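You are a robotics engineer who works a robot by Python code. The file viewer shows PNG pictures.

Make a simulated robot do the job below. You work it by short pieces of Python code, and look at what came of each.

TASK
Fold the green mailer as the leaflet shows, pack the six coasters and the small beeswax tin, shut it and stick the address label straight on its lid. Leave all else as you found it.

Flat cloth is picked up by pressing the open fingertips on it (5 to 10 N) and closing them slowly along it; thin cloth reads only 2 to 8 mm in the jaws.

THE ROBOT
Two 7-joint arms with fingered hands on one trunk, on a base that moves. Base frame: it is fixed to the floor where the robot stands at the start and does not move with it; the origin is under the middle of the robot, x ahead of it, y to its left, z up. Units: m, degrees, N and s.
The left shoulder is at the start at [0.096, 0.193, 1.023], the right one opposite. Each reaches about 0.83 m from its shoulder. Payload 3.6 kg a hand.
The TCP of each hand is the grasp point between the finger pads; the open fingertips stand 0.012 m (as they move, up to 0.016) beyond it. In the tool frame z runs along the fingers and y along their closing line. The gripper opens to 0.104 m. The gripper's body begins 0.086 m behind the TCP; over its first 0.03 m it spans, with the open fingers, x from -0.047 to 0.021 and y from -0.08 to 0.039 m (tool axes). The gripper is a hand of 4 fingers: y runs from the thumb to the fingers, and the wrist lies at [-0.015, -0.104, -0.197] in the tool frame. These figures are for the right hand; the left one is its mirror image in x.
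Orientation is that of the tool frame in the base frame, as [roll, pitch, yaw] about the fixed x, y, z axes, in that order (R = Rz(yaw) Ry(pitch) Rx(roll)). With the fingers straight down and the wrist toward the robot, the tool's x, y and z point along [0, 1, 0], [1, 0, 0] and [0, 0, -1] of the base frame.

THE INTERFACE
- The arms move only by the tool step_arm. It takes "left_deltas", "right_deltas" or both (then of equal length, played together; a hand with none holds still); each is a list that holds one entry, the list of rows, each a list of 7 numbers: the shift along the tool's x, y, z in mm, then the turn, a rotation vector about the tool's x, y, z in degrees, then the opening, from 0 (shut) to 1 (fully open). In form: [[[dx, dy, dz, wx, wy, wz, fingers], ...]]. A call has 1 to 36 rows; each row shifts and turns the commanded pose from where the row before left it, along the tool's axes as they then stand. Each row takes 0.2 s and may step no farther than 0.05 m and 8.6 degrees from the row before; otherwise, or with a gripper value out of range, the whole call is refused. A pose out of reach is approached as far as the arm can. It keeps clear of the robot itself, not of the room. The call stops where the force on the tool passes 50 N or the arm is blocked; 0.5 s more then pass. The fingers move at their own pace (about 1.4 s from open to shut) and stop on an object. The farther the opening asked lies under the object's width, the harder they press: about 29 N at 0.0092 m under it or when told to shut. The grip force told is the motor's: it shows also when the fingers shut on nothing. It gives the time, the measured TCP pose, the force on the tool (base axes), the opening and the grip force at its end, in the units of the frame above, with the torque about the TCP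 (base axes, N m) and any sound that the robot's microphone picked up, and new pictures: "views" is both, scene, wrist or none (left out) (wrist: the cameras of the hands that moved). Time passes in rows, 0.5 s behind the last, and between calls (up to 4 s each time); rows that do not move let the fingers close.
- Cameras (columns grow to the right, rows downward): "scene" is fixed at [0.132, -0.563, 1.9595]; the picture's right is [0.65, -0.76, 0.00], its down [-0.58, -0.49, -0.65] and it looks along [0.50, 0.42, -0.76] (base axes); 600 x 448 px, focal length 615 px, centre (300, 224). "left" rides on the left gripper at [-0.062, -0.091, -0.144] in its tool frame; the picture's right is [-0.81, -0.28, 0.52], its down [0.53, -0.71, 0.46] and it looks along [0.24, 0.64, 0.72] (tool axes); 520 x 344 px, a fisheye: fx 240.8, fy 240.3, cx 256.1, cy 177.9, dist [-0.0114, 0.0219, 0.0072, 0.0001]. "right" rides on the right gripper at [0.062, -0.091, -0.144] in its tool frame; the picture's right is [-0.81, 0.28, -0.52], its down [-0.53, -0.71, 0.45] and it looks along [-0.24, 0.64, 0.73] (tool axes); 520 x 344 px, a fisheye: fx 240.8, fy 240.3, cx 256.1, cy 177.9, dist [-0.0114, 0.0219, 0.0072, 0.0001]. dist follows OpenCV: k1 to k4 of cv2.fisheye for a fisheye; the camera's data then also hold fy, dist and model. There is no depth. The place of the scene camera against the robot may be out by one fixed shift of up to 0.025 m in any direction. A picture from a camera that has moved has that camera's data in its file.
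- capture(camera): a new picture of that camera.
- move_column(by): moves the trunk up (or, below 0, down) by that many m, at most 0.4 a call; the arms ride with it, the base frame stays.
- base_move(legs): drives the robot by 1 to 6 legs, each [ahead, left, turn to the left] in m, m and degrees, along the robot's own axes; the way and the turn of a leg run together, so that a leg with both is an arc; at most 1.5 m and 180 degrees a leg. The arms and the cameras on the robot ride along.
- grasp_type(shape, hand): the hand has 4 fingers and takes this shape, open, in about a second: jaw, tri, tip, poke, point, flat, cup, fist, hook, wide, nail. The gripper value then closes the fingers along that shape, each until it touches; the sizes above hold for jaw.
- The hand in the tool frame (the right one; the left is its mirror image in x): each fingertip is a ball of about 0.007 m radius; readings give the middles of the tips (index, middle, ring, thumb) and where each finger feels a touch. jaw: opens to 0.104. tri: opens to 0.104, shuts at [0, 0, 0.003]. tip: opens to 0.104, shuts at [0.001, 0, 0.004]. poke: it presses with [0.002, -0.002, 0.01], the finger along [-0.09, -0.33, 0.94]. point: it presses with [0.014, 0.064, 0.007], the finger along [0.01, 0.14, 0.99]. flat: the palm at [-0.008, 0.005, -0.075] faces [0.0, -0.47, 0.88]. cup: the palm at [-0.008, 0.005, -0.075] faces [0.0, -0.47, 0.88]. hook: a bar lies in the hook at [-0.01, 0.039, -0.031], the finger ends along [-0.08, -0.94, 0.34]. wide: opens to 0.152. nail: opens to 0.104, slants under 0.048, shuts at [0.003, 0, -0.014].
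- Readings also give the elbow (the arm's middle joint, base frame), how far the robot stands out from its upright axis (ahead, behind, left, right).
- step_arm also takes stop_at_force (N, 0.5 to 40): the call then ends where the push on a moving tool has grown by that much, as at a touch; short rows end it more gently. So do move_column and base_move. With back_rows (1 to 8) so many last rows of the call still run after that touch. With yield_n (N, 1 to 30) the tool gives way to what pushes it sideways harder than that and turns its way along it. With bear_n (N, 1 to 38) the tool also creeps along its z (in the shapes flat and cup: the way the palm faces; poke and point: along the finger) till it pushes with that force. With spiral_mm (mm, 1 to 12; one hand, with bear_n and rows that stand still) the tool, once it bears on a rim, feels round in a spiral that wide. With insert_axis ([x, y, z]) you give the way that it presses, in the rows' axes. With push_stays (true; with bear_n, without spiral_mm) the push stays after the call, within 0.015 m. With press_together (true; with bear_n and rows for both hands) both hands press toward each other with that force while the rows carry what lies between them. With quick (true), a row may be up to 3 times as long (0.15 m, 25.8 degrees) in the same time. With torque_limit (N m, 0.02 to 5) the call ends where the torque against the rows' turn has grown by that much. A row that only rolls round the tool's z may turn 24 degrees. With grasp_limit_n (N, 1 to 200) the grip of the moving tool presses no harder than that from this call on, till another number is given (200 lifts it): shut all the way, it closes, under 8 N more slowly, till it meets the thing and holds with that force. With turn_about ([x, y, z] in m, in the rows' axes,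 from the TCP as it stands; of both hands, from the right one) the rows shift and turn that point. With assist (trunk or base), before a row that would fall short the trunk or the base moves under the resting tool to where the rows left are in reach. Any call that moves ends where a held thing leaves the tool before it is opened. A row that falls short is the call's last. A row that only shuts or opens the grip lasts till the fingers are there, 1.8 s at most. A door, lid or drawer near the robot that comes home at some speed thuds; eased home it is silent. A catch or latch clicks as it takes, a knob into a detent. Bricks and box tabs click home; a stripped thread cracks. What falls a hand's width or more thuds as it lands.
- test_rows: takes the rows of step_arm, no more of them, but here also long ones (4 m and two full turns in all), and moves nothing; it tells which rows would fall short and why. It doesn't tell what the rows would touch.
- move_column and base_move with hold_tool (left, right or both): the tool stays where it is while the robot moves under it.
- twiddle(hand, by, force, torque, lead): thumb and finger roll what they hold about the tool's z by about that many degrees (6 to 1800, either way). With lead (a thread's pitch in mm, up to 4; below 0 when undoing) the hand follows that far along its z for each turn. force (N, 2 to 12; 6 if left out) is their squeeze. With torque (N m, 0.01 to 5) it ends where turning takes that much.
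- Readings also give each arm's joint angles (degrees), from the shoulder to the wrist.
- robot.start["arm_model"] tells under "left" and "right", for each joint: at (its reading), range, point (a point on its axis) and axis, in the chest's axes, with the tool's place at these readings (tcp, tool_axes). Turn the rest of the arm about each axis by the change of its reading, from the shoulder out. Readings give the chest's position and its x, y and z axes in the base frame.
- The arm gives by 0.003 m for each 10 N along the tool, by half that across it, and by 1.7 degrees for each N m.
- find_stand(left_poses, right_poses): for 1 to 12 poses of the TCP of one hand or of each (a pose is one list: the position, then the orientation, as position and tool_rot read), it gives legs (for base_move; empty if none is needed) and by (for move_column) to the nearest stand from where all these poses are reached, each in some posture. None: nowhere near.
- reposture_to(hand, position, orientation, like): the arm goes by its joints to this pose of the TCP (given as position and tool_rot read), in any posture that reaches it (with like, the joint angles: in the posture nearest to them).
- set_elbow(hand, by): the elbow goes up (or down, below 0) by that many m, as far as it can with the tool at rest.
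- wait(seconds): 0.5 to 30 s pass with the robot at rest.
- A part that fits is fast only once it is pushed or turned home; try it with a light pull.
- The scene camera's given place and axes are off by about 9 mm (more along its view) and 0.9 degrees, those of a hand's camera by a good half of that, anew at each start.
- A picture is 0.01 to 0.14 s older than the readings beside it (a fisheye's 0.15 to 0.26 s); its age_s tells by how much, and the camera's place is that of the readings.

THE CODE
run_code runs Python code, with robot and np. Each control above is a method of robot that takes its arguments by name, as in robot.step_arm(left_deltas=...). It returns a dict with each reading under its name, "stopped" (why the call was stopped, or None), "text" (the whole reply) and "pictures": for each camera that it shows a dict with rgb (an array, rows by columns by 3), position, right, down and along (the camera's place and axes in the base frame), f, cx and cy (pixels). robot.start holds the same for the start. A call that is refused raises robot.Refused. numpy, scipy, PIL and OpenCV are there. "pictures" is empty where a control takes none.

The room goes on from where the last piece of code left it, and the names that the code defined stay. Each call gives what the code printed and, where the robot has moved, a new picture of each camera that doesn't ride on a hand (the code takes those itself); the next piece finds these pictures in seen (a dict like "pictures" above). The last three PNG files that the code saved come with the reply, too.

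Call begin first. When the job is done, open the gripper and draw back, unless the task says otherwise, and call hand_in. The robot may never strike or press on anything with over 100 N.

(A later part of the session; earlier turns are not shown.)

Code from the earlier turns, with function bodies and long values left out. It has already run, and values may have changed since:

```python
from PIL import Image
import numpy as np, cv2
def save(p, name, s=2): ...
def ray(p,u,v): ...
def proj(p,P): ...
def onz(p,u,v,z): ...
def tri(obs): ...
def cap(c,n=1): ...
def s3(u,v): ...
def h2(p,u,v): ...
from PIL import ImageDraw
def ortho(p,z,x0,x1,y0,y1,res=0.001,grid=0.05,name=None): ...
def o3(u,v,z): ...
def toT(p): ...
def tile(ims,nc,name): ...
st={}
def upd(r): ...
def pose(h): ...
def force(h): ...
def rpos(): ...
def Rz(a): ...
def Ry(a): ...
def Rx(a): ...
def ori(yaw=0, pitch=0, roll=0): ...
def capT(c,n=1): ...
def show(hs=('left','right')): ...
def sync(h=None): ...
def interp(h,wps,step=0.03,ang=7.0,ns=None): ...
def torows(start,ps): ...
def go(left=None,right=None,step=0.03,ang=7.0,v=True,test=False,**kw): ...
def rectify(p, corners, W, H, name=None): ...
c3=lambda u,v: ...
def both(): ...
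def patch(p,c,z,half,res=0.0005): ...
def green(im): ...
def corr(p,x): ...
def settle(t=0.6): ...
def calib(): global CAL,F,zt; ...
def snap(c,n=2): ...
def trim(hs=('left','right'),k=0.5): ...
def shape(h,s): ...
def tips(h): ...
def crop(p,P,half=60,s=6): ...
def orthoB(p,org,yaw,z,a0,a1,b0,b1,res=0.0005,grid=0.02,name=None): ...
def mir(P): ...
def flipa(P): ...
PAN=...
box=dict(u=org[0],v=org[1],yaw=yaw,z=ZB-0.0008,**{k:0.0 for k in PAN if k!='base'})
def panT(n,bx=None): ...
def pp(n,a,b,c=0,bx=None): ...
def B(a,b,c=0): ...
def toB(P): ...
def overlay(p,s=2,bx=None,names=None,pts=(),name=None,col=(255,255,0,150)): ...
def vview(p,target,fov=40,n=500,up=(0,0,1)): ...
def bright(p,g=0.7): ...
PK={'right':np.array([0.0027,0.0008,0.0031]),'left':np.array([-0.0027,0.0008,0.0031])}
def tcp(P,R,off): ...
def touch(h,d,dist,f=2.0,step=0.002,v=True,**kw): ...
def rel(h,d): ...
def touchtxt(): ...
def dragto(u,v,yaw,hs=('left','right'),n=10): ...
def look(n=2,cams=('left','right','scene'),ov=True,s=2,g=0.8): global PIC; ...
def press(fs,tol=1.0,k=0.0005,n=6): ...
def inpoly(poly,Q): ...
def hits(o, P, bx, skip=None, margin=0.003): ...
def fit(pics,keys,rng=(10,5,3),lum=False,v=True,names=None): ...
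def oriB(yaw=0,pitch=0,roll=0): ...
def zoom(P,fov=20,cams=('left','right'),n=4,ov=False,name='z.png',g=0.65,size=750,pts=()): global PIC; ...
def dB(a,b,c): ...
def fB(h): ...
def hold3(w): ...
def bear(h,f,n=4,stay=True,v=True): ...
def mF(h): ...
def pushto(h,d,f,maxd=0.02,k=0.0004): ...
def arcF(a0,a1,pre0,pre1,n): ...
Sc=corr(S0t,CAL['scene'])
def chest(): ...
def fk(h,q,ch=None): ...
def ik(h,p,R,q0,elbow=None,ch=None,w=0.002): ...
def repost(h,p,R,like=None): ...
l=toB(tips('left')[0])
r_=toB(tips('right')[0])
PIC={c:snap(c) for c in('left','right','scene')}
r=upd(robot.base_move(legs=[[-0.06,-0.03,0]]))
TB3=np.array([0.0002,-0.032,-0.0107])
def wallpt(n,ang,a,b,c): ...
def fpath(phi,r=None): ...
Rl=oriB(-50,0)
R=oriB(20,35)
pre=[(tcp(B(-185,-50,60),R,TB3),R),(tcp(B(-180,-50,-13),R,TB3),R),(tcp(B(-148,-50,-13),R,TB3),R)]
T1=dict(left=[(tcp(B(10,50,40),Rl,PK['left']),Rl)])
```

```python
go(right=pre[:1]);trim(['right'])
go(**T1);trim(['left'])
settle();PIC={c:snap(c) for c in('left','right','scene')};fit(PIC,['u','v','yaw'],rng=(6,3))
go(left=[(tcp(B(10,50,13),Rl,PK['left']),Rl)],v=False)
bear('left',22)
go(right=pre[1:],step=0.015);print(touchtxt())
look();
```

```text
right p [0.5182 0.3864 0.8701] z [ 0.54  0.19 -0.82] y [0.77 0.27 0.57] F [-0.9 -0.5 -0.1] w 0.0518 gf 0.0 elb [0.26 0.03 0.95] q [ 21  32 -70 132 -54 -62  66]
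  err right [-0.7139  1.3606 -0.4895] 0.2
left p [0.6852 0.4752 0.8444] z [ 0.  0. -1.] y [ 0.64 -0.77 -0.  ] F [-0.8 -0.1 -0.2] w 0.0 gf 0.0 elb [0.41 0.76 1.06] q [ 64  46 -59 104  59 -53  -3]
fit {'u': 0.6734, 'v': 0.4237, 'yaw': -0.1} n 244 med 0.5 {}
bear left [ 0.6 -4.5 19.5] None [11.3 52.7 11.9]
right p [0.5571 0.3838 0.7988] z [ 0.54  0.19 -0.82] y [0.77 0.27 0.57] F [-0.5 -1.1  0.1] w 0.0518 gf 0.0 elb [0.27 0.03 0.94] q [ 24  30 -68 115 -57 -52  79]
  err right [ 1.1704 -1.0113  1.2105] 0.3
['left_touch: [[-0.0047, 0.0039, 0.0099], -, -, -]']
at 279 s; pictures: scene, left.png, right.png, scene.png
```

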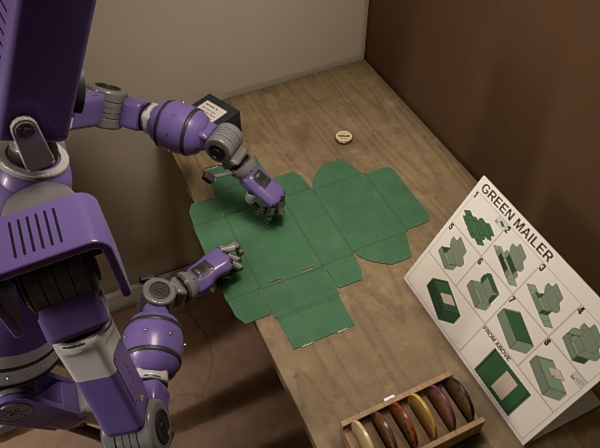

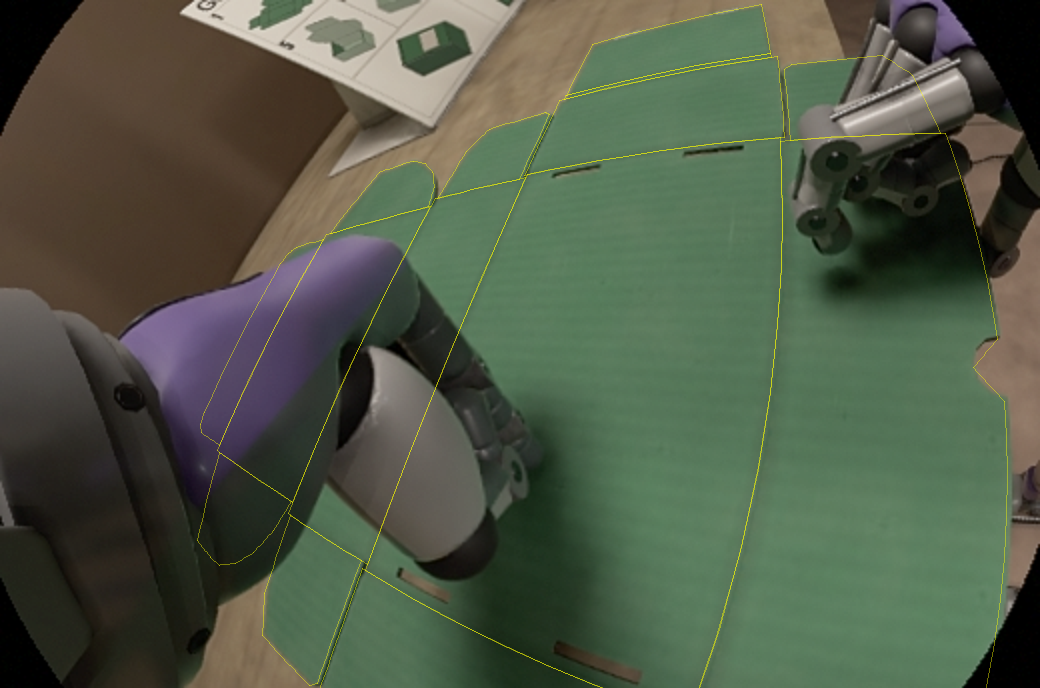

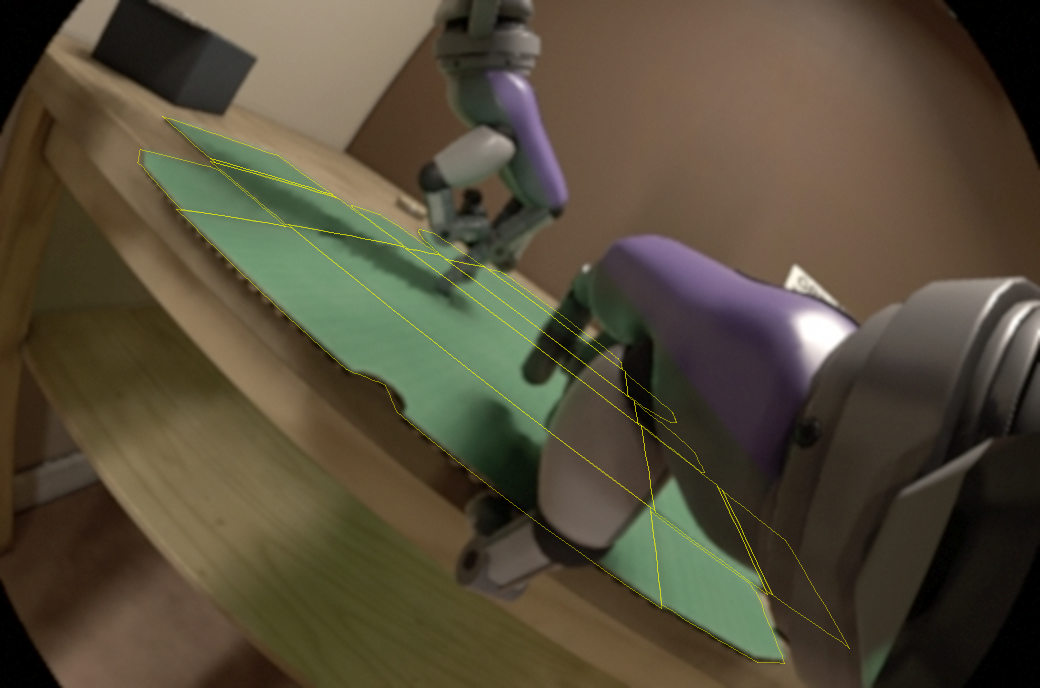

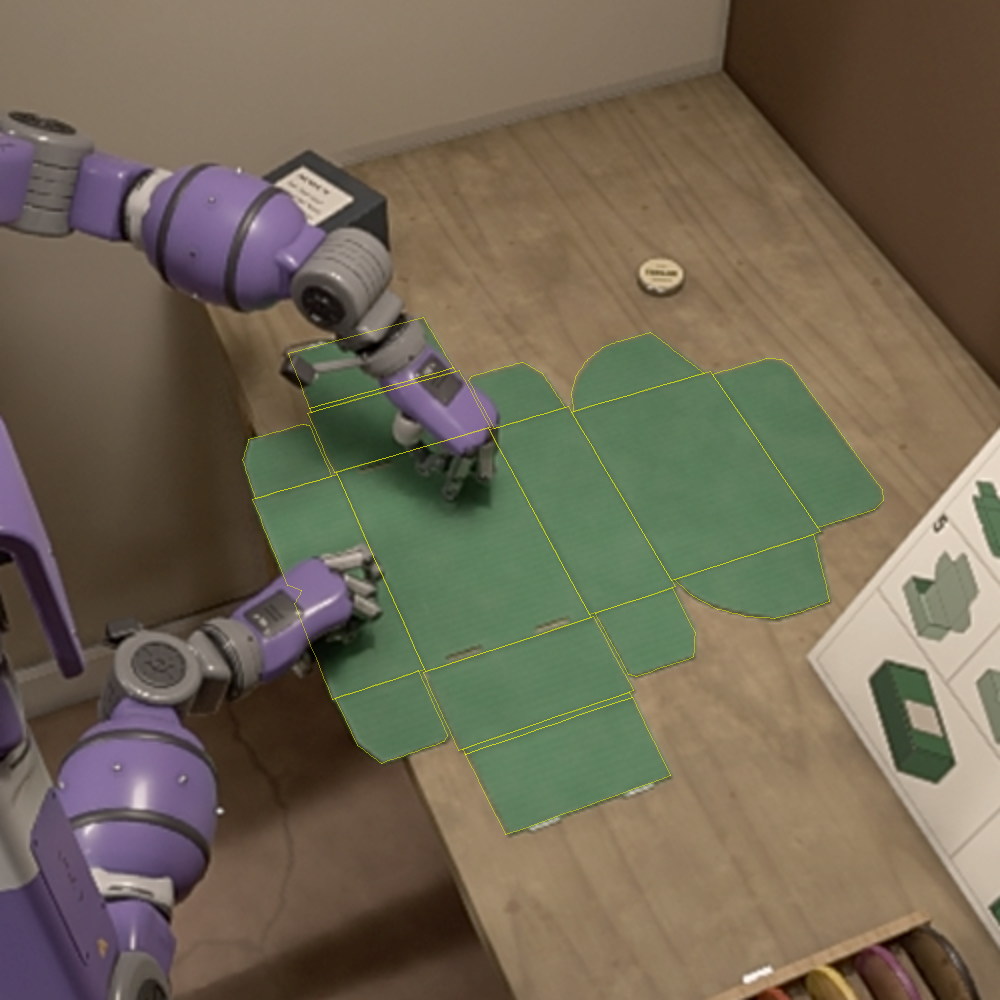

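```python
def nrm(n,ang):
    bx=dict(box);bx[n]=ang;return panT(n,bx)[:3,2]@Rz(box['yaw'])
cur=0
for a in [8,16,24,32,45,60]:
    go(right=hold3([fpath(x) for x in np.linspace(cur,a,4)[1:]]),v=False);cur=a
    f=mF('right');print(a,f.round(1),'tang',round(-f@nrm('F',a),1),fB('left'),touchtxt()[-1])
    if 'right_touch' not in touchtxt()[-1]: break
box['F']=cur
look();
```

```text
8 [ 0.   0.4 -1.6] tang 1.5 [-4.5 -0.9 24. ] right_touch: [-, -, -, [0.0004, -0.0306, -0.0171]]
16 [-0.4  0.  -3.2] tang 3.2 [-3.5 -0.4 23.5] right_touch: [-, -, -, [0.0001, -0.0297, -0.0161]]
24 [-0.  -1.9 -4.5] tang 4.1 [-4.5 -0.7 23.6] right_touch: [-, -, -, [0.0013, -0.0301, -0.0155]]
32 [-0.4 -2.3 -5. ] tang 4.5 [-3.3 -0.7 23.7] right_touch: [-, -, -, [0.0015, -0.0299, -0.016]]
45 [-2.4 -1.4 -3.7] tang 4.3 [-4.  -0.5 23. ] right_touch: [-, -, -, [0.001, -0.0292, -0.0158]]
60 [-3.5 -0.9 -2.5] tang 4.3 [-3.4 -1.3 22.9] right_touch: [-, -, -, [0.0013, -0.0287, -0.015]]
at 287 s; pictures: scene, left.png, right.png, scene.png
```

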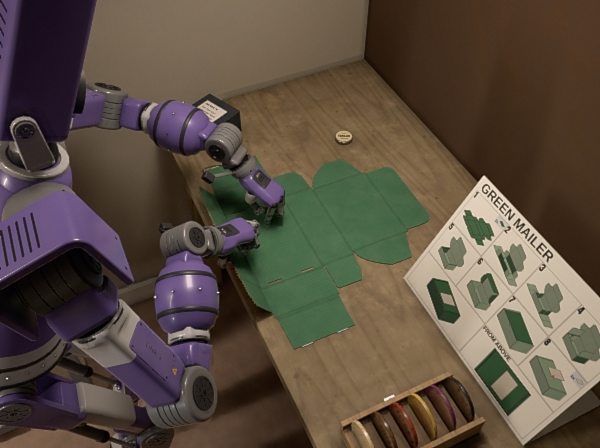

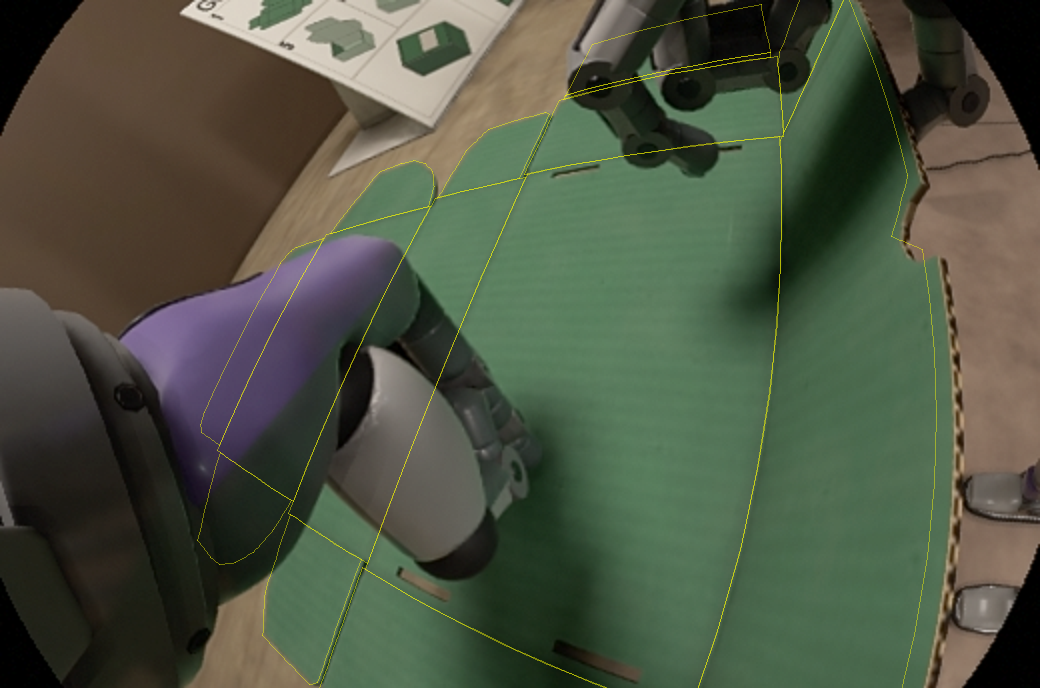

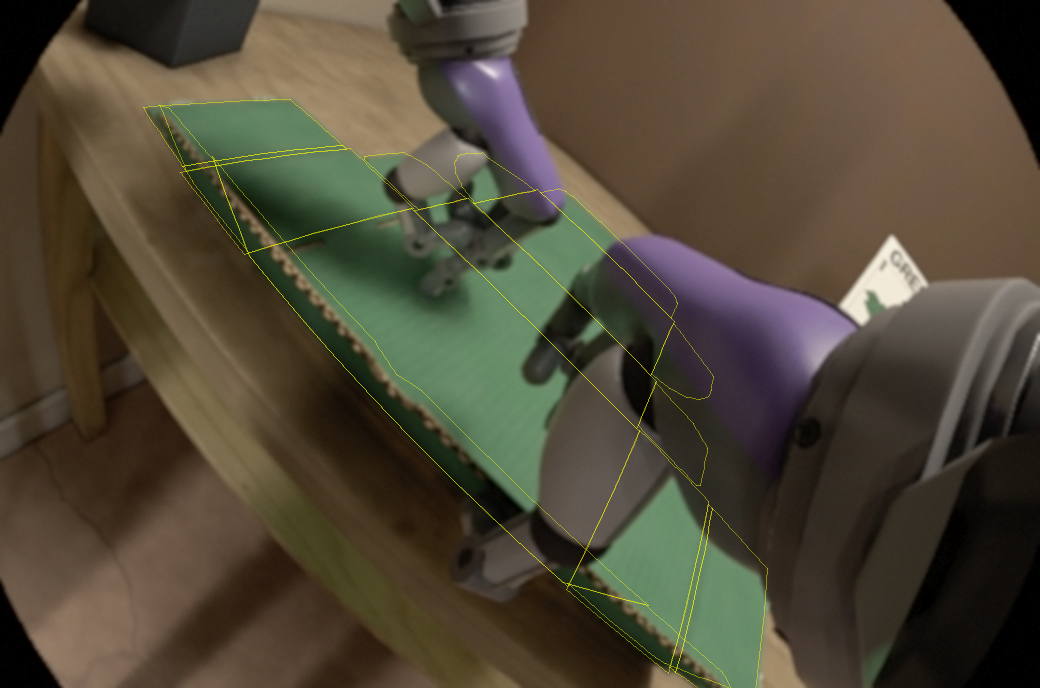

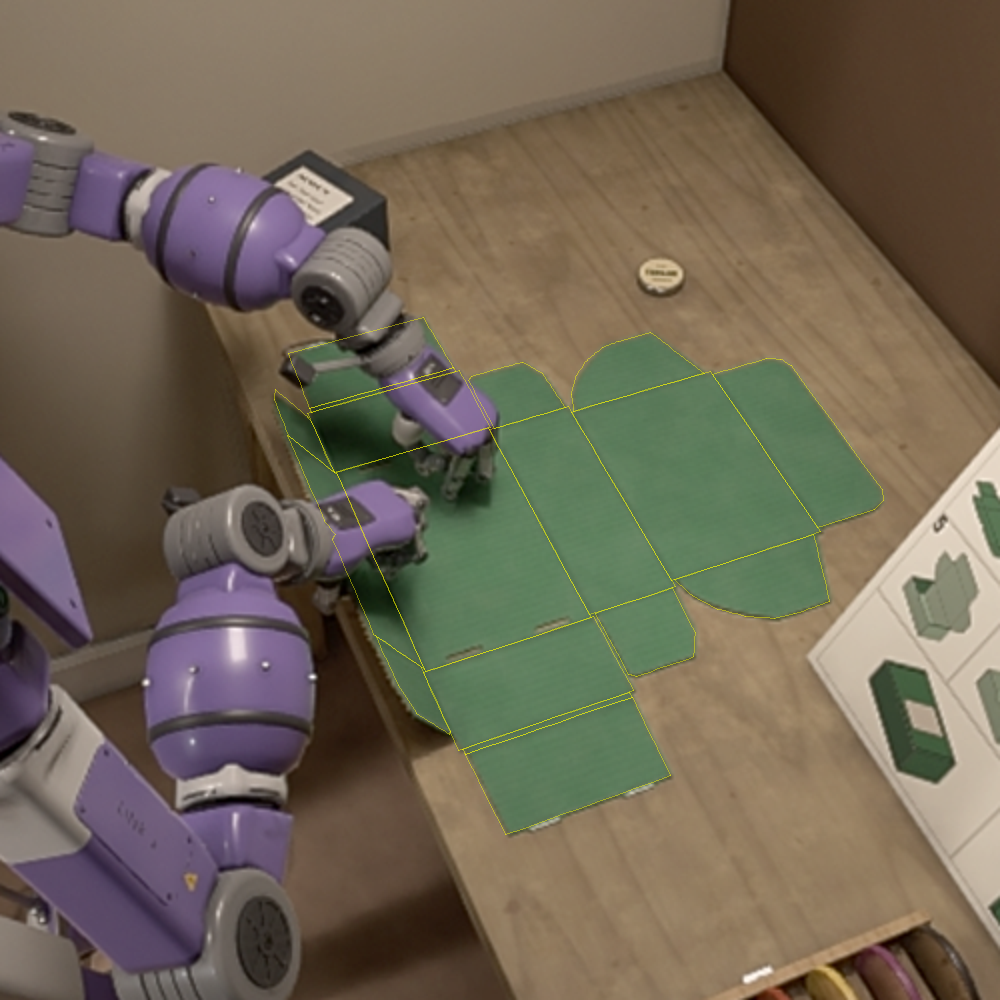

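```python
for a in [78,95]:
    go(right=hold3([fpath(x) for x in np.linspace(cur,a,4)[1:]]),v=False);cur=a
    f=mF('right');print(a,f.round(1),'tang',round(-f@nrm('F',a),1),fB('left'),touchtxt()[-1])
box['F']=cur-3
settle();PIC={c:snap(c) for c in('left','right','scene')};fit(PIC,['u','v','yaw','F'],rng=(10,6,3),lum=True)
a=60
go(right=hold3([fpath(x) for x in np.linspace(cur,a,7)[1:]]),v=False);cur=a;print(touchtxt())
box['F']-=22
settle();PIC={c:snap(c) for c in('left','right','scene')};fit(PIC,['u','v','yaw','F'],rng=(14,6,3),lum=True)
look(cams=('left','right'));
```

```text
78 [-3.6 -0.9 -0.3] tang 3.6 [-2.7 -0.1 22.9] right_touch: [-, -, -, [-0.0005, -0.0289, -0.0127]]
95 [-3.4 -1.  -1.1] tang 3.3 [-3.3 -1.3 22.6] right_touch: [-, -, -, [-0.0022, -0.0276, -0.0123]]
fit {'u': 0.6722, 'v': 0.4231, 'yaw': -0.0, 'F': 93.1} n 251 med 0.51 {'F': 37}
['left_touch: [[-0.0045, 0.0052, 0.0105], -, -, -]']
fit {'u': 0.674, 'v': 0.4231, 'yaw': -0.0, 'F': 60.6} n 271 med 0.45 {'F': 44}
at 294 s; pictures: scene, left.png, right.png
```

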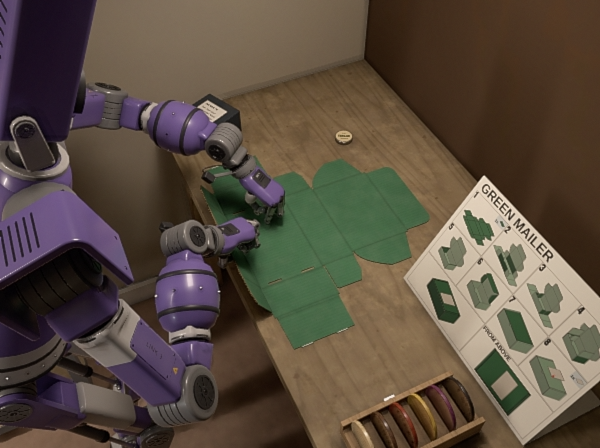

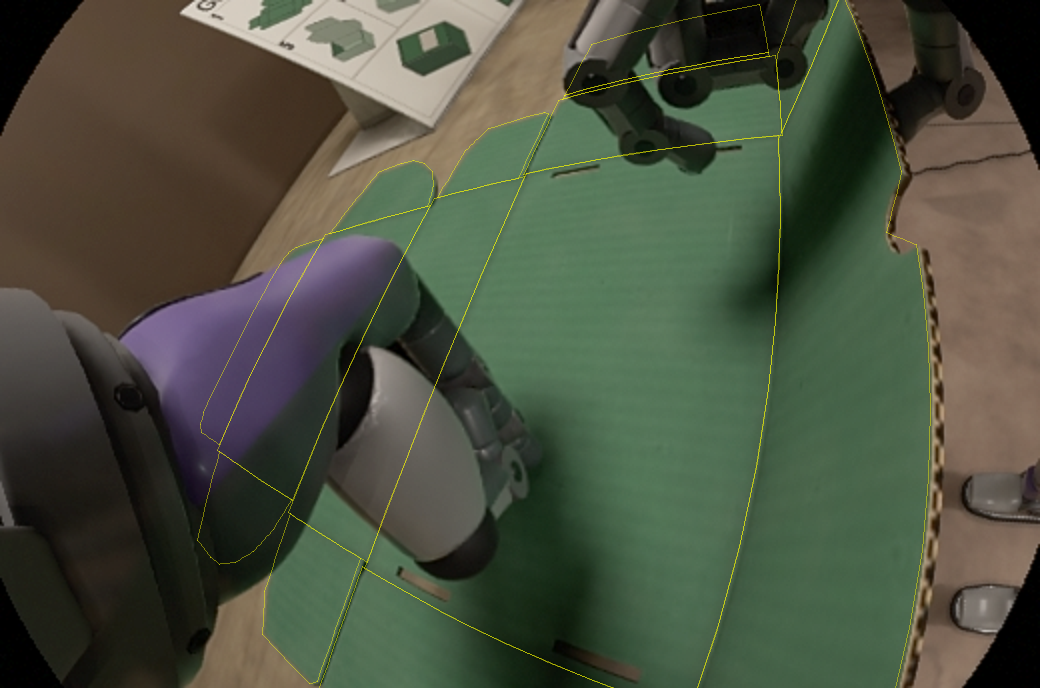

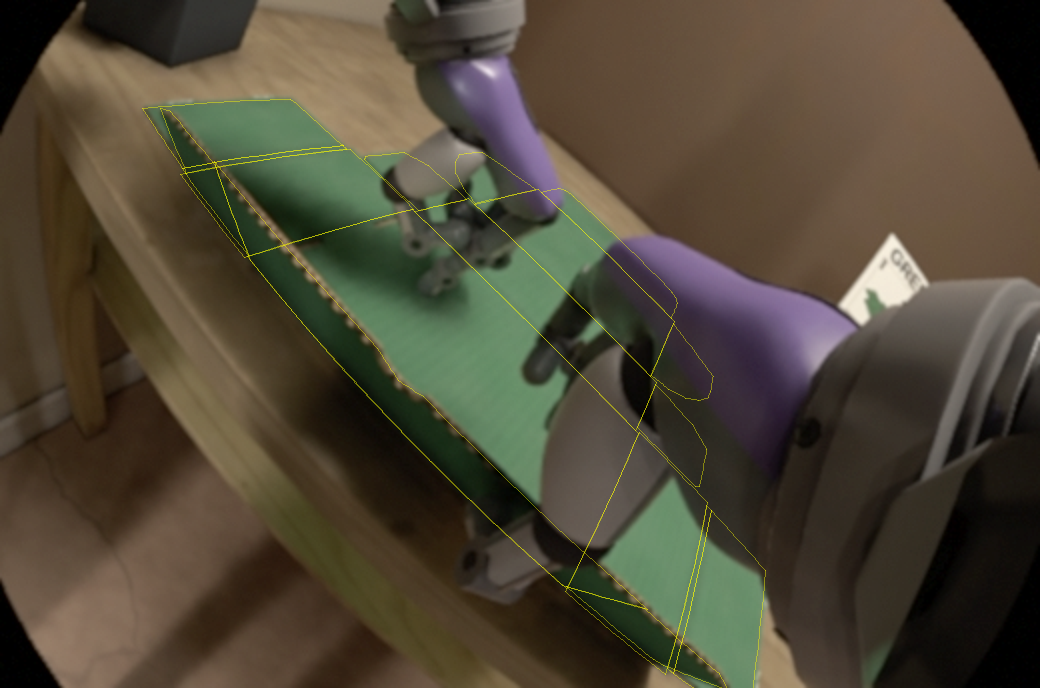

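```python
go(left=rel('left',[0,0,0.02]),v=False);sync('left')
Rl=oriB(-62,0)
go(left=[(tcp(B(45,45,13),Rl,PK['left']),Rl)]);bear('left',20)
for a in [95,112,126]:
    go(right=hold3([fpath(x) for x in np.linspace(cur,a,5)[1:]]),v=False);cur=a
    f=mF('right');print(a,f.round(1),'tang',round(-f@nrm('F',a),1),fB('left'),touchtxt()[-1])
box['F']=cur-2
settle();PIC={c:snap(c) for c in('left','right','scene')};fit(PIC,['u','v','yaw','F'],rng=(10,6,3),lum=True)
overlay(bright(PIC['right']),name='r1.png')
a=75
go(right=hold3([fpath(x) for x in np.linspace(cur,a,7)[1:]]),v=False);cur=a;print(touchtxt())
box['F']-=34
for i in range(3):
    settle(0.6 if i==0 else 8);PIC={c:snap(c) for c in('left','right','scene')};fit(PIC,['u','v','yaw','F'],rng=(14,6,3),lum=True)
look(cams=('left','right'));
```

```text
left p [0.7227 0.4698 0.8159] z [ 0. -0. -1.] y [ 0.47 -0.88  0.  ] F [ 0.7 -0.  -0.6] w 0.0 gf 0.1 elb [0.45 0.73 1.05] q [ 68  39 -61  86  74 -52 -30]
  err left [ 1.6684 -0.2948 -1.2   ] 0.2
bear left [-3.3 -5.8 17.6] None [48.9 45.2 10.8]
95 [-2.6 -0.6 -0.7] tang 2.5 [-2.6 -5.1 22.1] right_touch: [-, -, -, [-0.0024, -0.0284, -0.0116]]
112 [-3.3 -0.6 -0.6] tang 2.9 [-1.8 -3.1 19.9] right_touch: [-, -, -, [-0.0013, -0.0282, -0.0077]]
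126 [-4.4 -0.3  0.6] tang 3.9 [-3.2 -3.4 20.8] right_touch: [-, -, -, [-0.0001, -0.0313, -0.0026]]
fit {'u': 0.6746, 'v': 0.4239, 'yaw': -0.2, 'F': 121.1} n 222 med 0.42 {'F': 23}
['left_touch: [[-0.0051, 0.004, 0.0103], -, -, -]']
fit {'u': 0.6739, 'v': 0.4238, 'yaw': -0.1, 'F': 85.1} n 252 med 0.3 {'F': 40}
fit {'u': 0.6739, 'v': 0.4236, 'yaw': -0.1, 'F': 85.2} n 248 med 0.31 {'F': 42}
fit {'u': 0.673, 'v': 0.4252, 'yaw': -0.1, 'F': 85.6} n 250 med 0.44 {'F': 38}
at 321 s; pictures: scene, r1.png, left.png, right.png
```

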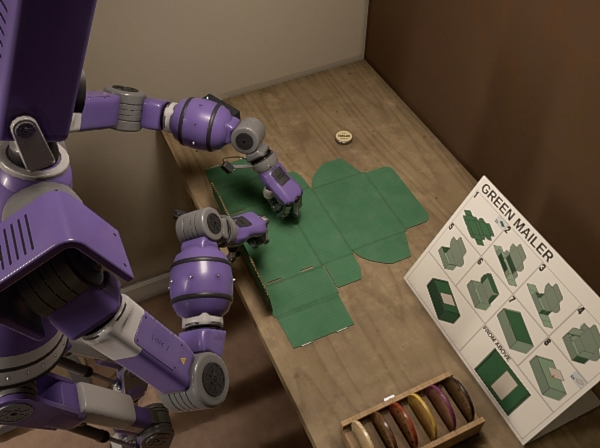

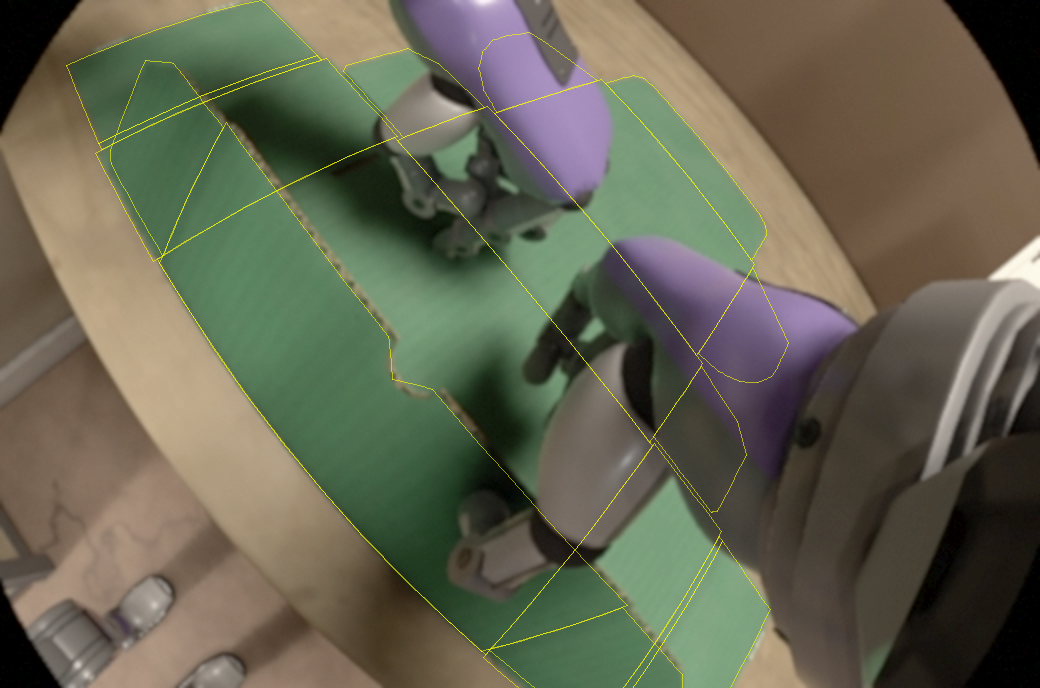

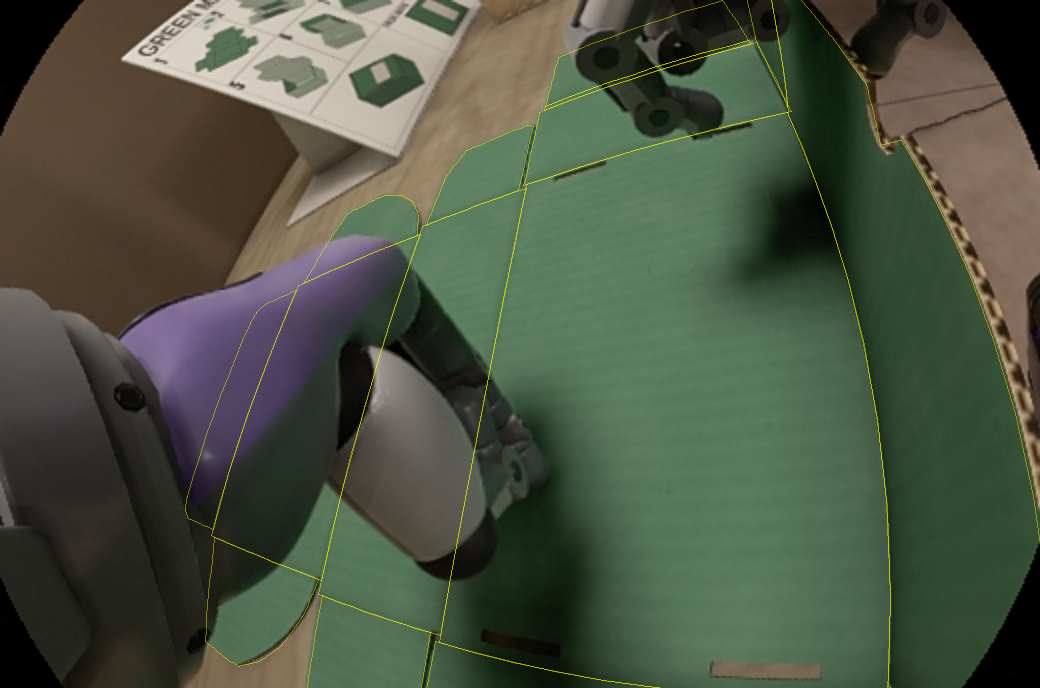

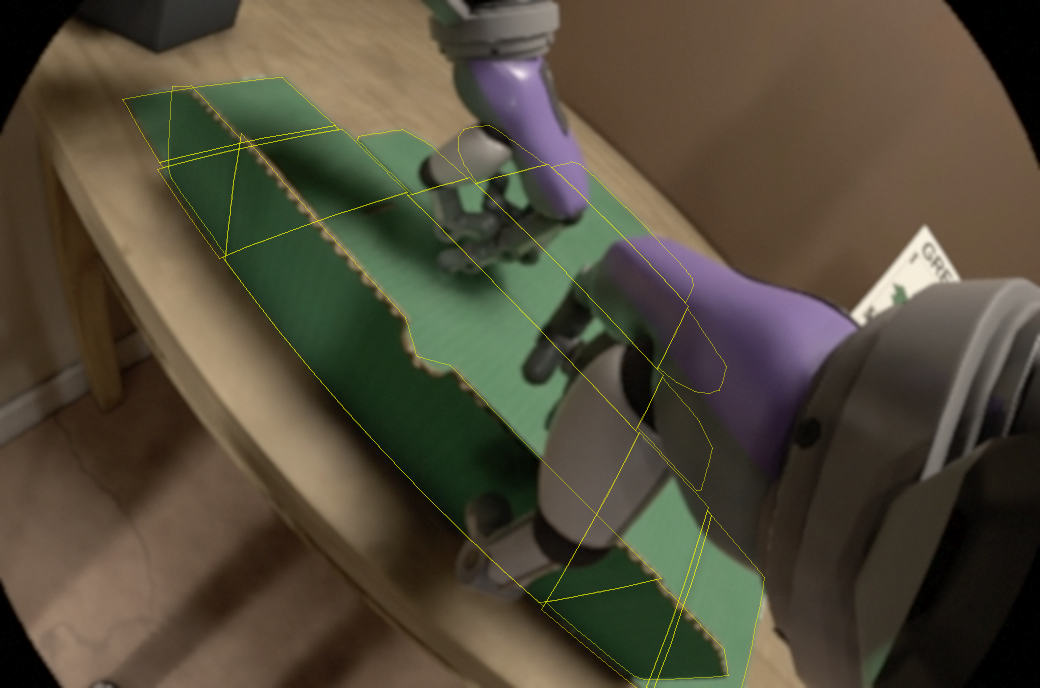

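```python
go(right=rel('right',dB(-5,0,60)),left=rel('left',[0,0,0.12]),v=False);sync()
TIPS={'poke':[[2.7,0.8,3.1],[-8.6,-3.5,-46.8],[-24.7,-6.9,-55],[5.2,-3.2,-40.8]],
 'point':[[12.6,58.9,3.3],[-9.5,-6.6,-57.1],[-25.5,-10.1,-62.9],[17.1,31.6,-26.5]],
 'flat':[[12.4,96,-23.9],[-11.7,106.2,-19.2],[-31.7,97.3,-24.5],[39.9,55.9,-47.3]],
 'hook':[[8.1,33.4,-16.9],[-10.9,36.9,-9.8],[-27.5,32.3,-14.6],[50.2,48.4,-41.3]],
 'nail50':[[0.5,32,-9.1],[-8.8,-3.9,-47.7],[-24.8,-7.1,-56.2],[0.2,-32,-10.7]]}
def jawtips(g,kind='jaw'):
    y=7+52*g
    if kind=='jaw': return [[6,y,3.5],[-11,y,4],[-27.5,y+1,0],[0,-y-1,2]]
    return [[0.5,y,3],[-8.8,-3.9,-47.7],[-24.8,-7.1,-56.2],[0,-y-1,2]]
MCP=np.array([[8,22,-70],[-11,24,-71],[-29,20,-72.]])
def seg(a,b,r0,r1,n,lab): return [(np.array(a)+(np.array(b)-np.array(a))*t,r0+(r1-r0)*t,lab) for t in np.linspace(0,1,n)]
def handmodel(h,T):
    T=np.array(T,float);S=[]
    for i,nm in enumerate(['index','middle','ring']):
        a=MCP[i];b=T[i];d=b-a;L=np.linalg.norm(d);l1,l2=(45,44) if i!=1 else(50,48)
        if L<40:
            p1=a+[0,0,42];p2=np.array([b[0],-12,-30]);S+=seg(a,p1,10,9,4,nm)+seg(p1,p2,9,8,3,nm)+seg(p2,b,8,7,3,nm);continue
        x=(L*L+l1*l1-l2*l2)/(2*L);hh=np.sqrt(max(0,l1*l1-x*x))*0.8;e=d/L;nn=np.array([0,e[2],-e[1]]);p1=a+e*min(x,l1)+nn*hh
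        S+=seg(a,p1,10,9,5,nm)+seg(p1,b,9,7.5,6,nm)[:-1]+[(b,7.5,nm+'tip')]
    b=T[3];a=np.array([8,-35,-112.])
    if b[0]>30: mp=np.array([30,8,-72.]);ip=mp+(b-mp)*0.62
    elif b[1]>20: mp=np.array([12,-28,-55.]);ip=np.array([14,6,-22.])
    elif b[2]<-30: mp=np.array([5,-42,-55.]);ip=np.array([5,-18,-23.])
    else:
        ip=b+(np.array([0,-17,-15.]) if b[2]<-8 else np.array([0,-9+20*min(1,(-b[1]-8)/52),-21.]));mp=np.array([3,-28+0.3*ip[1],-57.])
    S+=seg(a,mp,20,13,5,'thenar')+seg(mp,ip,11,11,4,'thumb')+seg(ip,b,11,8,3,'thumb')[:-1]+[(b,8,'thumbtip')]
    for x in(4,-12,-30): S+=seg([x*0.6-5,-50,-130],[x,14,-76],22,15,6,'palm')
    S+=seg([-15,-104,-197],[-15,-65,-145],38,33,4,'cuff')+[(np.array([-15,-137,-241.]),62,'wrist')]
    S+=seg([62,-93,-150],[66,-105,-165],17,17,2,'cam')+seg([60,-105,-165],[15,-100,-185],7,7,3,'cam')
    P=np.array([s[0] for s in S])/1000
    if h=='left': P=P*[-1,1,1]
    return P,np.array([s[1] for s in S])/1000,np.array([s[2] for s in S])
def curtips(h):
    T=np.array(st[h+'_fingertips'])*1000
    return T*[-1,1,1] if h=='left' else T
def drawhand(im,p,h,s=1,T=None,ps=None):
    P,r,_=handmodel(h,curtips(h) if T is None else T);c,R=ps or pose(h);W=c+P@R.T;d=ImageDraw.Draw(im,'RGBA')
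    for X,rr in zip(W,r):
        u,v=(proj(p,X)+.5)*s-.5;k=rr/np.linalg.norm(X-p['position'])*p['f']*s;d.ellipse([u-k,v-k,u+k,v+k],outline=(255,0,0,110))
    return im
settle();PIC={c:snap(c,4) for c in('left','right','scene')}
ims=[]
for c,h,fov in[('scene','left',16),('scene','right',16),('right','left',70),('left','right',70)]:
    vv=bright(vview(PIC[c],pose(h)[0]+pose(h)[1]@[0,-0.05,-0.11],fov,600),0.7);ims.append(drawhand(Image.fromarray(vv['rgb']),vv,h))
tile(ims,2,'z.png');
```

```text
at 324 s; pictures: scene, z.png
```

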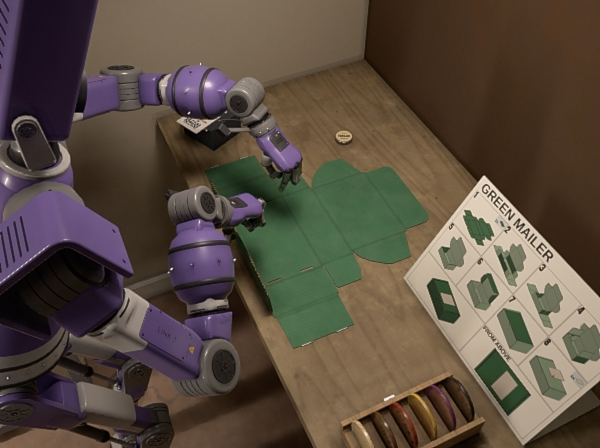

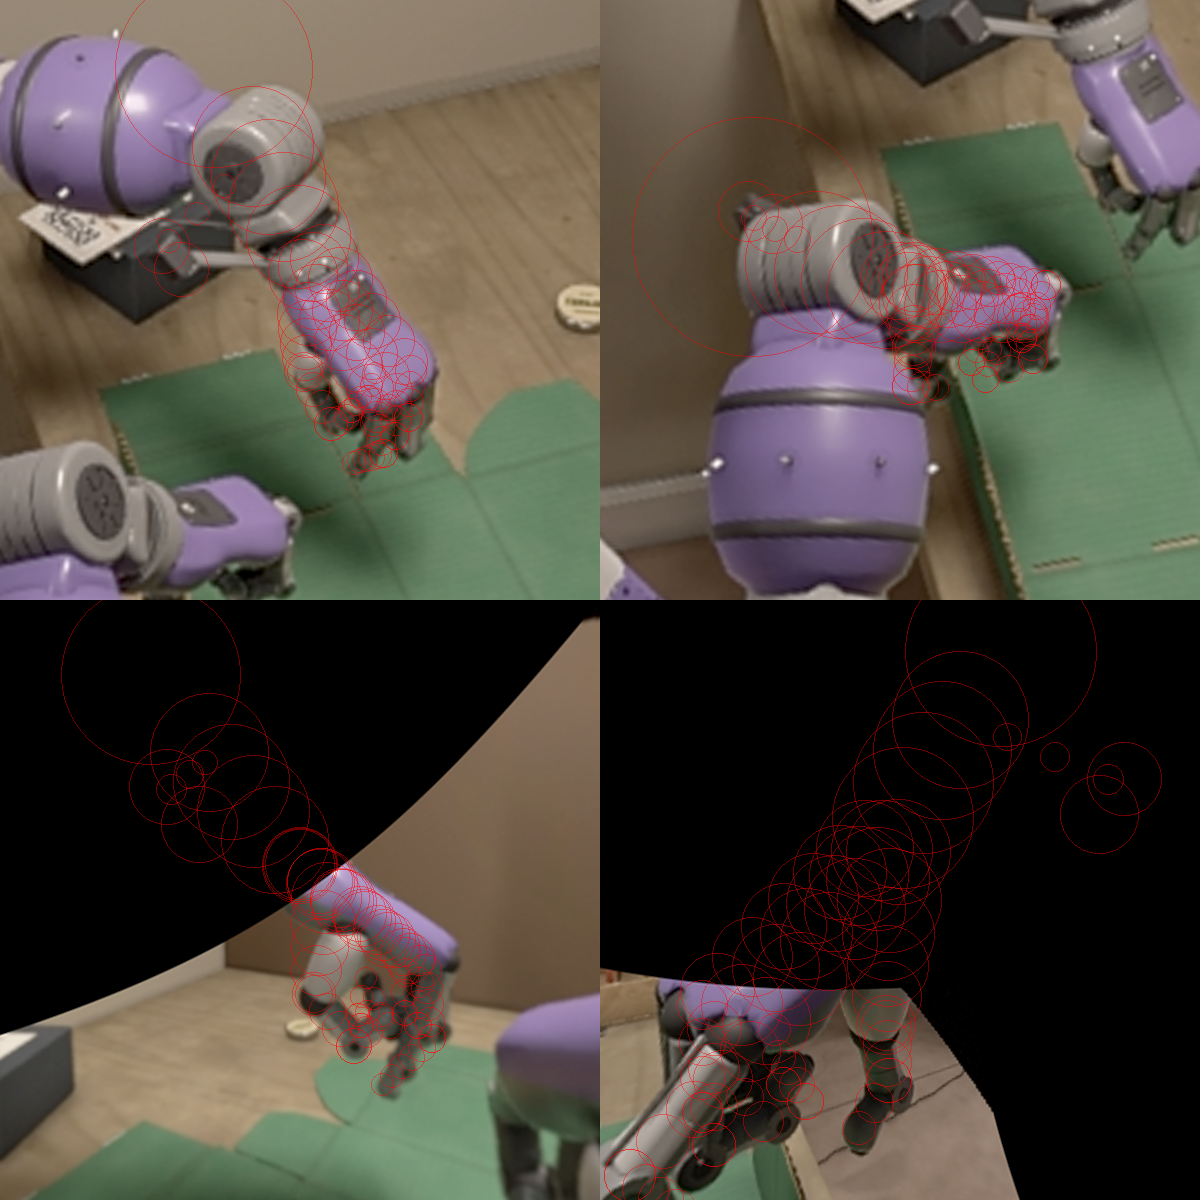

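```python
_hm=handmodel
def handmodel(h,T):
    P,r,l=_hm(h,T);k=(l!='cuff')&(l!='wrist');P,r,l=P[k],r[k],l[k]
    sx=-1 if h=='left' else 1
    P=np.vstack([P,np.array([[-15*sx,-104,-197],[-15*sx,-85,-172],[-15*sx,-68,-150]])/1000]);r=np.r_[r,0.048,0.036,0.033];l=np.r_[l,['wrist','cuff','cuff']]
    return P,r,l
def polydist(poly,Q):
    poly=np.asarray(poly,float);best=np.full(len(Q),1e9)
    for A,Bq in zip(poly,np.roll(poly,-1,0)):
        d=Bq-A;t=np.clip((Q-A)@d/(d@d),0,1);best=np.minimum(best,np.linalg.norm(Q-A-t[:,None]*d,axis=1))
    return np.where(inpoly(poly,Q),0,best)
OBST={'disp':([(652,777),(747,818),(705,925),(575,870),(595,805)],885),'tin':([(955,650),(1010,650),(1010,700),(955,700)],818),
      'rack':([(610,-45),(880,-45),(880,-180),(610,-180)],905)}
def armspheres(pts):
    e,w=pts[3],pts[5];return np.array([e,e+(w-e)*0.3,e+(w-e)*0.55,e+(w-e)*0.7]),np.array([0.065,0.045,0.065,0.062]),np.array(['elbow','fore','fore','fore'])
def clear(h,p,R,T,bx=None,pts=None,lim=12,skip=()):
    P,r,l=handmodel(h,T);W=p+P@R.T
    if pts is not None:
        a,b,c=armspheres(pts);W=np.vstack([W,a]);r=np.r_[r,b];l=np.r_[l,c]
    D={}
    for n in PAN:
        Tn=panT(n,bx);Q=(W-Tn[:3,3])@Tn[:3,:3]*1000;D[n]=np.hypot(polydist(PAN[n][2],Q[:,:2]),Q[:,2])-r*1000-0.8
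    Wm=W*1000
    for n,(poly,z) in OBST.items(): D[n]=np.hypot(polydist(poly,Wm[:,:2]),np.maximum(0,Wm[:,2]-z))-r*1000
    D['table']=np.hypot(np.maximum(0,552-Wm[:,0]),np.maximum(0,Wm[:,2]-800.5))-r*1000
    D['wall']=np.minimum(1235-Wm[:,0],972-Wm[:,1])-r*1000
    D['leaf']=np.hypot(polydist([(900,800),(1095,800),(1085,1055)],Wm[:,[0,2]]),np.maximum(0,Wm[:,1]-195))-r*1000
    out=[]
    for n,d in D.items():
        if n in skip: continue
        for lab in set(l[d<lim]): out.append((round(float(d[l==lab].min())),n,str(lab)))
    return sorted(out)
def bxw(**kw):
    b=dict(box);b.update(kw);return b
def chk(h,items,T,q=None,lim=10,n=7,skip=()):
    q=np.array(st[h+'_joint angles']) if q is None else q
    for lab,p,R,bx in items:
        q,e,pts=ik(h,p,R,q,w=0.02)
        print(lab,'ikerr %.0f'%e,q.round().astype(int),'elb',pts[3].round(2),' '.join('%s/%s:%d'%(a,b,c) for c,a,b in clear(h,p,R,T,bx,pts,lim,skip)[:n]))
    return q
IFL=np.array([-12.4,96,-23.9])/1000
items=[]
for phi in[15,30,45,60,75,90,105,120,135]:
    R=oriB(np.interp(phi,[15,90,135],[-50,-75,-80]),np.interp(phi,[15,90,135],[12,10,0]))
    bx=bxw(B=phi);items.append((phi,tcp(pp('wL',225,152,-10,bx),R,IFL),R,bx))
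chk('left',items,TIPS['flat']);
```

```text
15 ikerr 10 [ 80  23 -35  11  99 -57 -94] elb [0.51 0.66 1.09] wL/index:-8 wL/middle:-7 wL/indextip:2 wL/ring:5 wL/ringtip:10
30 ikerr 5 [ 84  25 -37  11  98 -65 -94] elb [0.52 0.67 1.11] wL/index:-7 wL/middle:-7 wL/indextip:2 wL/ring:10
45 ikerr 0 [ 83  30 -38  22  98 -72 -89] elb [0.51 0.69 1.11] wL/index:-8 wL/middle:-3 wL/indextip:2
60 ikerr 0 [ 79  37 -38  38  99 -76 -83] elb [0.48 0.73 1.1 ] wL/index:-8 wL/indextip:2 wL/middle:2
75 ikerr 0 [ 75  42 -38  49 100 -79 -80] elb [0.46 0.75 1.1 ] wL/index:-9 wL/indextip:2 wL/middle:8
90 ikerr 0 [ 72  47 -37  58 103 -82 -80] elb [0.44 0.77 1.09] wL/index:-6 wL/indextip:2
105 ikerr 0 [ 66  53 -36  72 103 -80 -75] elb [0.41 0.79 1.1 ] wL/index:1 wL/indextip:2
120 ikerr 0 [ 60  59 -36  82 103 -77 -72] elb [0.38 0.81 1.1 ] wL/indextip:2 wL/thumbtip:2 wL/index:3 wL/thumb:6
135 ikerr 0 [ 55  63 -37  89 102 -74 -71] elb [0.36 0.82 1.11] wL/thumbtip:-3 wL/indextip:2 wL/index:5 wL/thumb:5
at 324 s; pictures: none, as the robot has not moved
```

```python
r=upd(robot.base_move(legs=[[0.07,0.02,0]]));settle();sync();print(rpos(),r['stopped'],st['stands out'])
go(right=rel('right',[-0.03,0,0.02]),v=False)
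shape('right','jaw');go(right=[(None,None,0.4)],v=False)
shape('left','flat')
Rl=oriB(-50,12)
go(left=[(tcp(B(205,230,110),Rl,IFL),Rl)],test=True);go(left=[(tcp(B(205,230,110),Rl,IFL),Rl)]);trim(['left'])
Rr=oriB(0,5)
go(right=[(pp('F',-190,-40,0),Rr)]);trim(['right'])
settle();PIC={c:snap(c) for c in('left','right','scene')};fit(PIC,['u','v','yaw','F'],rng=(8,5,3),lum=True)
look();
```

```text
(array([0.2705, 0.3829]), np.float64(-0.1999999999999993)) None [0.577, 0.26, 0.466, 0.35]
every row is in reach
left fingertips at the last pose, as now bent (base frame): [[1.071, 0.234, 0.909], [1.095, 0.23, 0.905], [1.111, 0.25, 0.901], [1.029, 0.268, 0.924]]
left p [0.8294 0.7315 0.8657] z [ 0.13 -0.16 -0.98] y [ 0.63 -0.75  0.21] F [ 0.8  0.  -0.2] w 0.0 gf 0.0 elb [0.47 0.82 1.09] q [ 62  54 -39  64 108 -57 -68]
  err left [-1.2971  0.4654 -1.9628] 0.2
right p [0.5883 0.3859 0.9142] z [ 0.09 -0.   -1.  ] y [ 1.   -0.    0.09] F [ 0.4  0.1 -0.1] w 0.0421 gf 0.1 elb [0.41 0.15 0.93] q [  37   13  -63  140  -21 -115   54]
fit {'u': 0.6727, 'v': 0.4244, 'yaw': 0.0, 'F': 85.1} n 341 med 0.5 {'F': 34}
at 334 s; pictures: scene, left.png, right.png, scene.png
```

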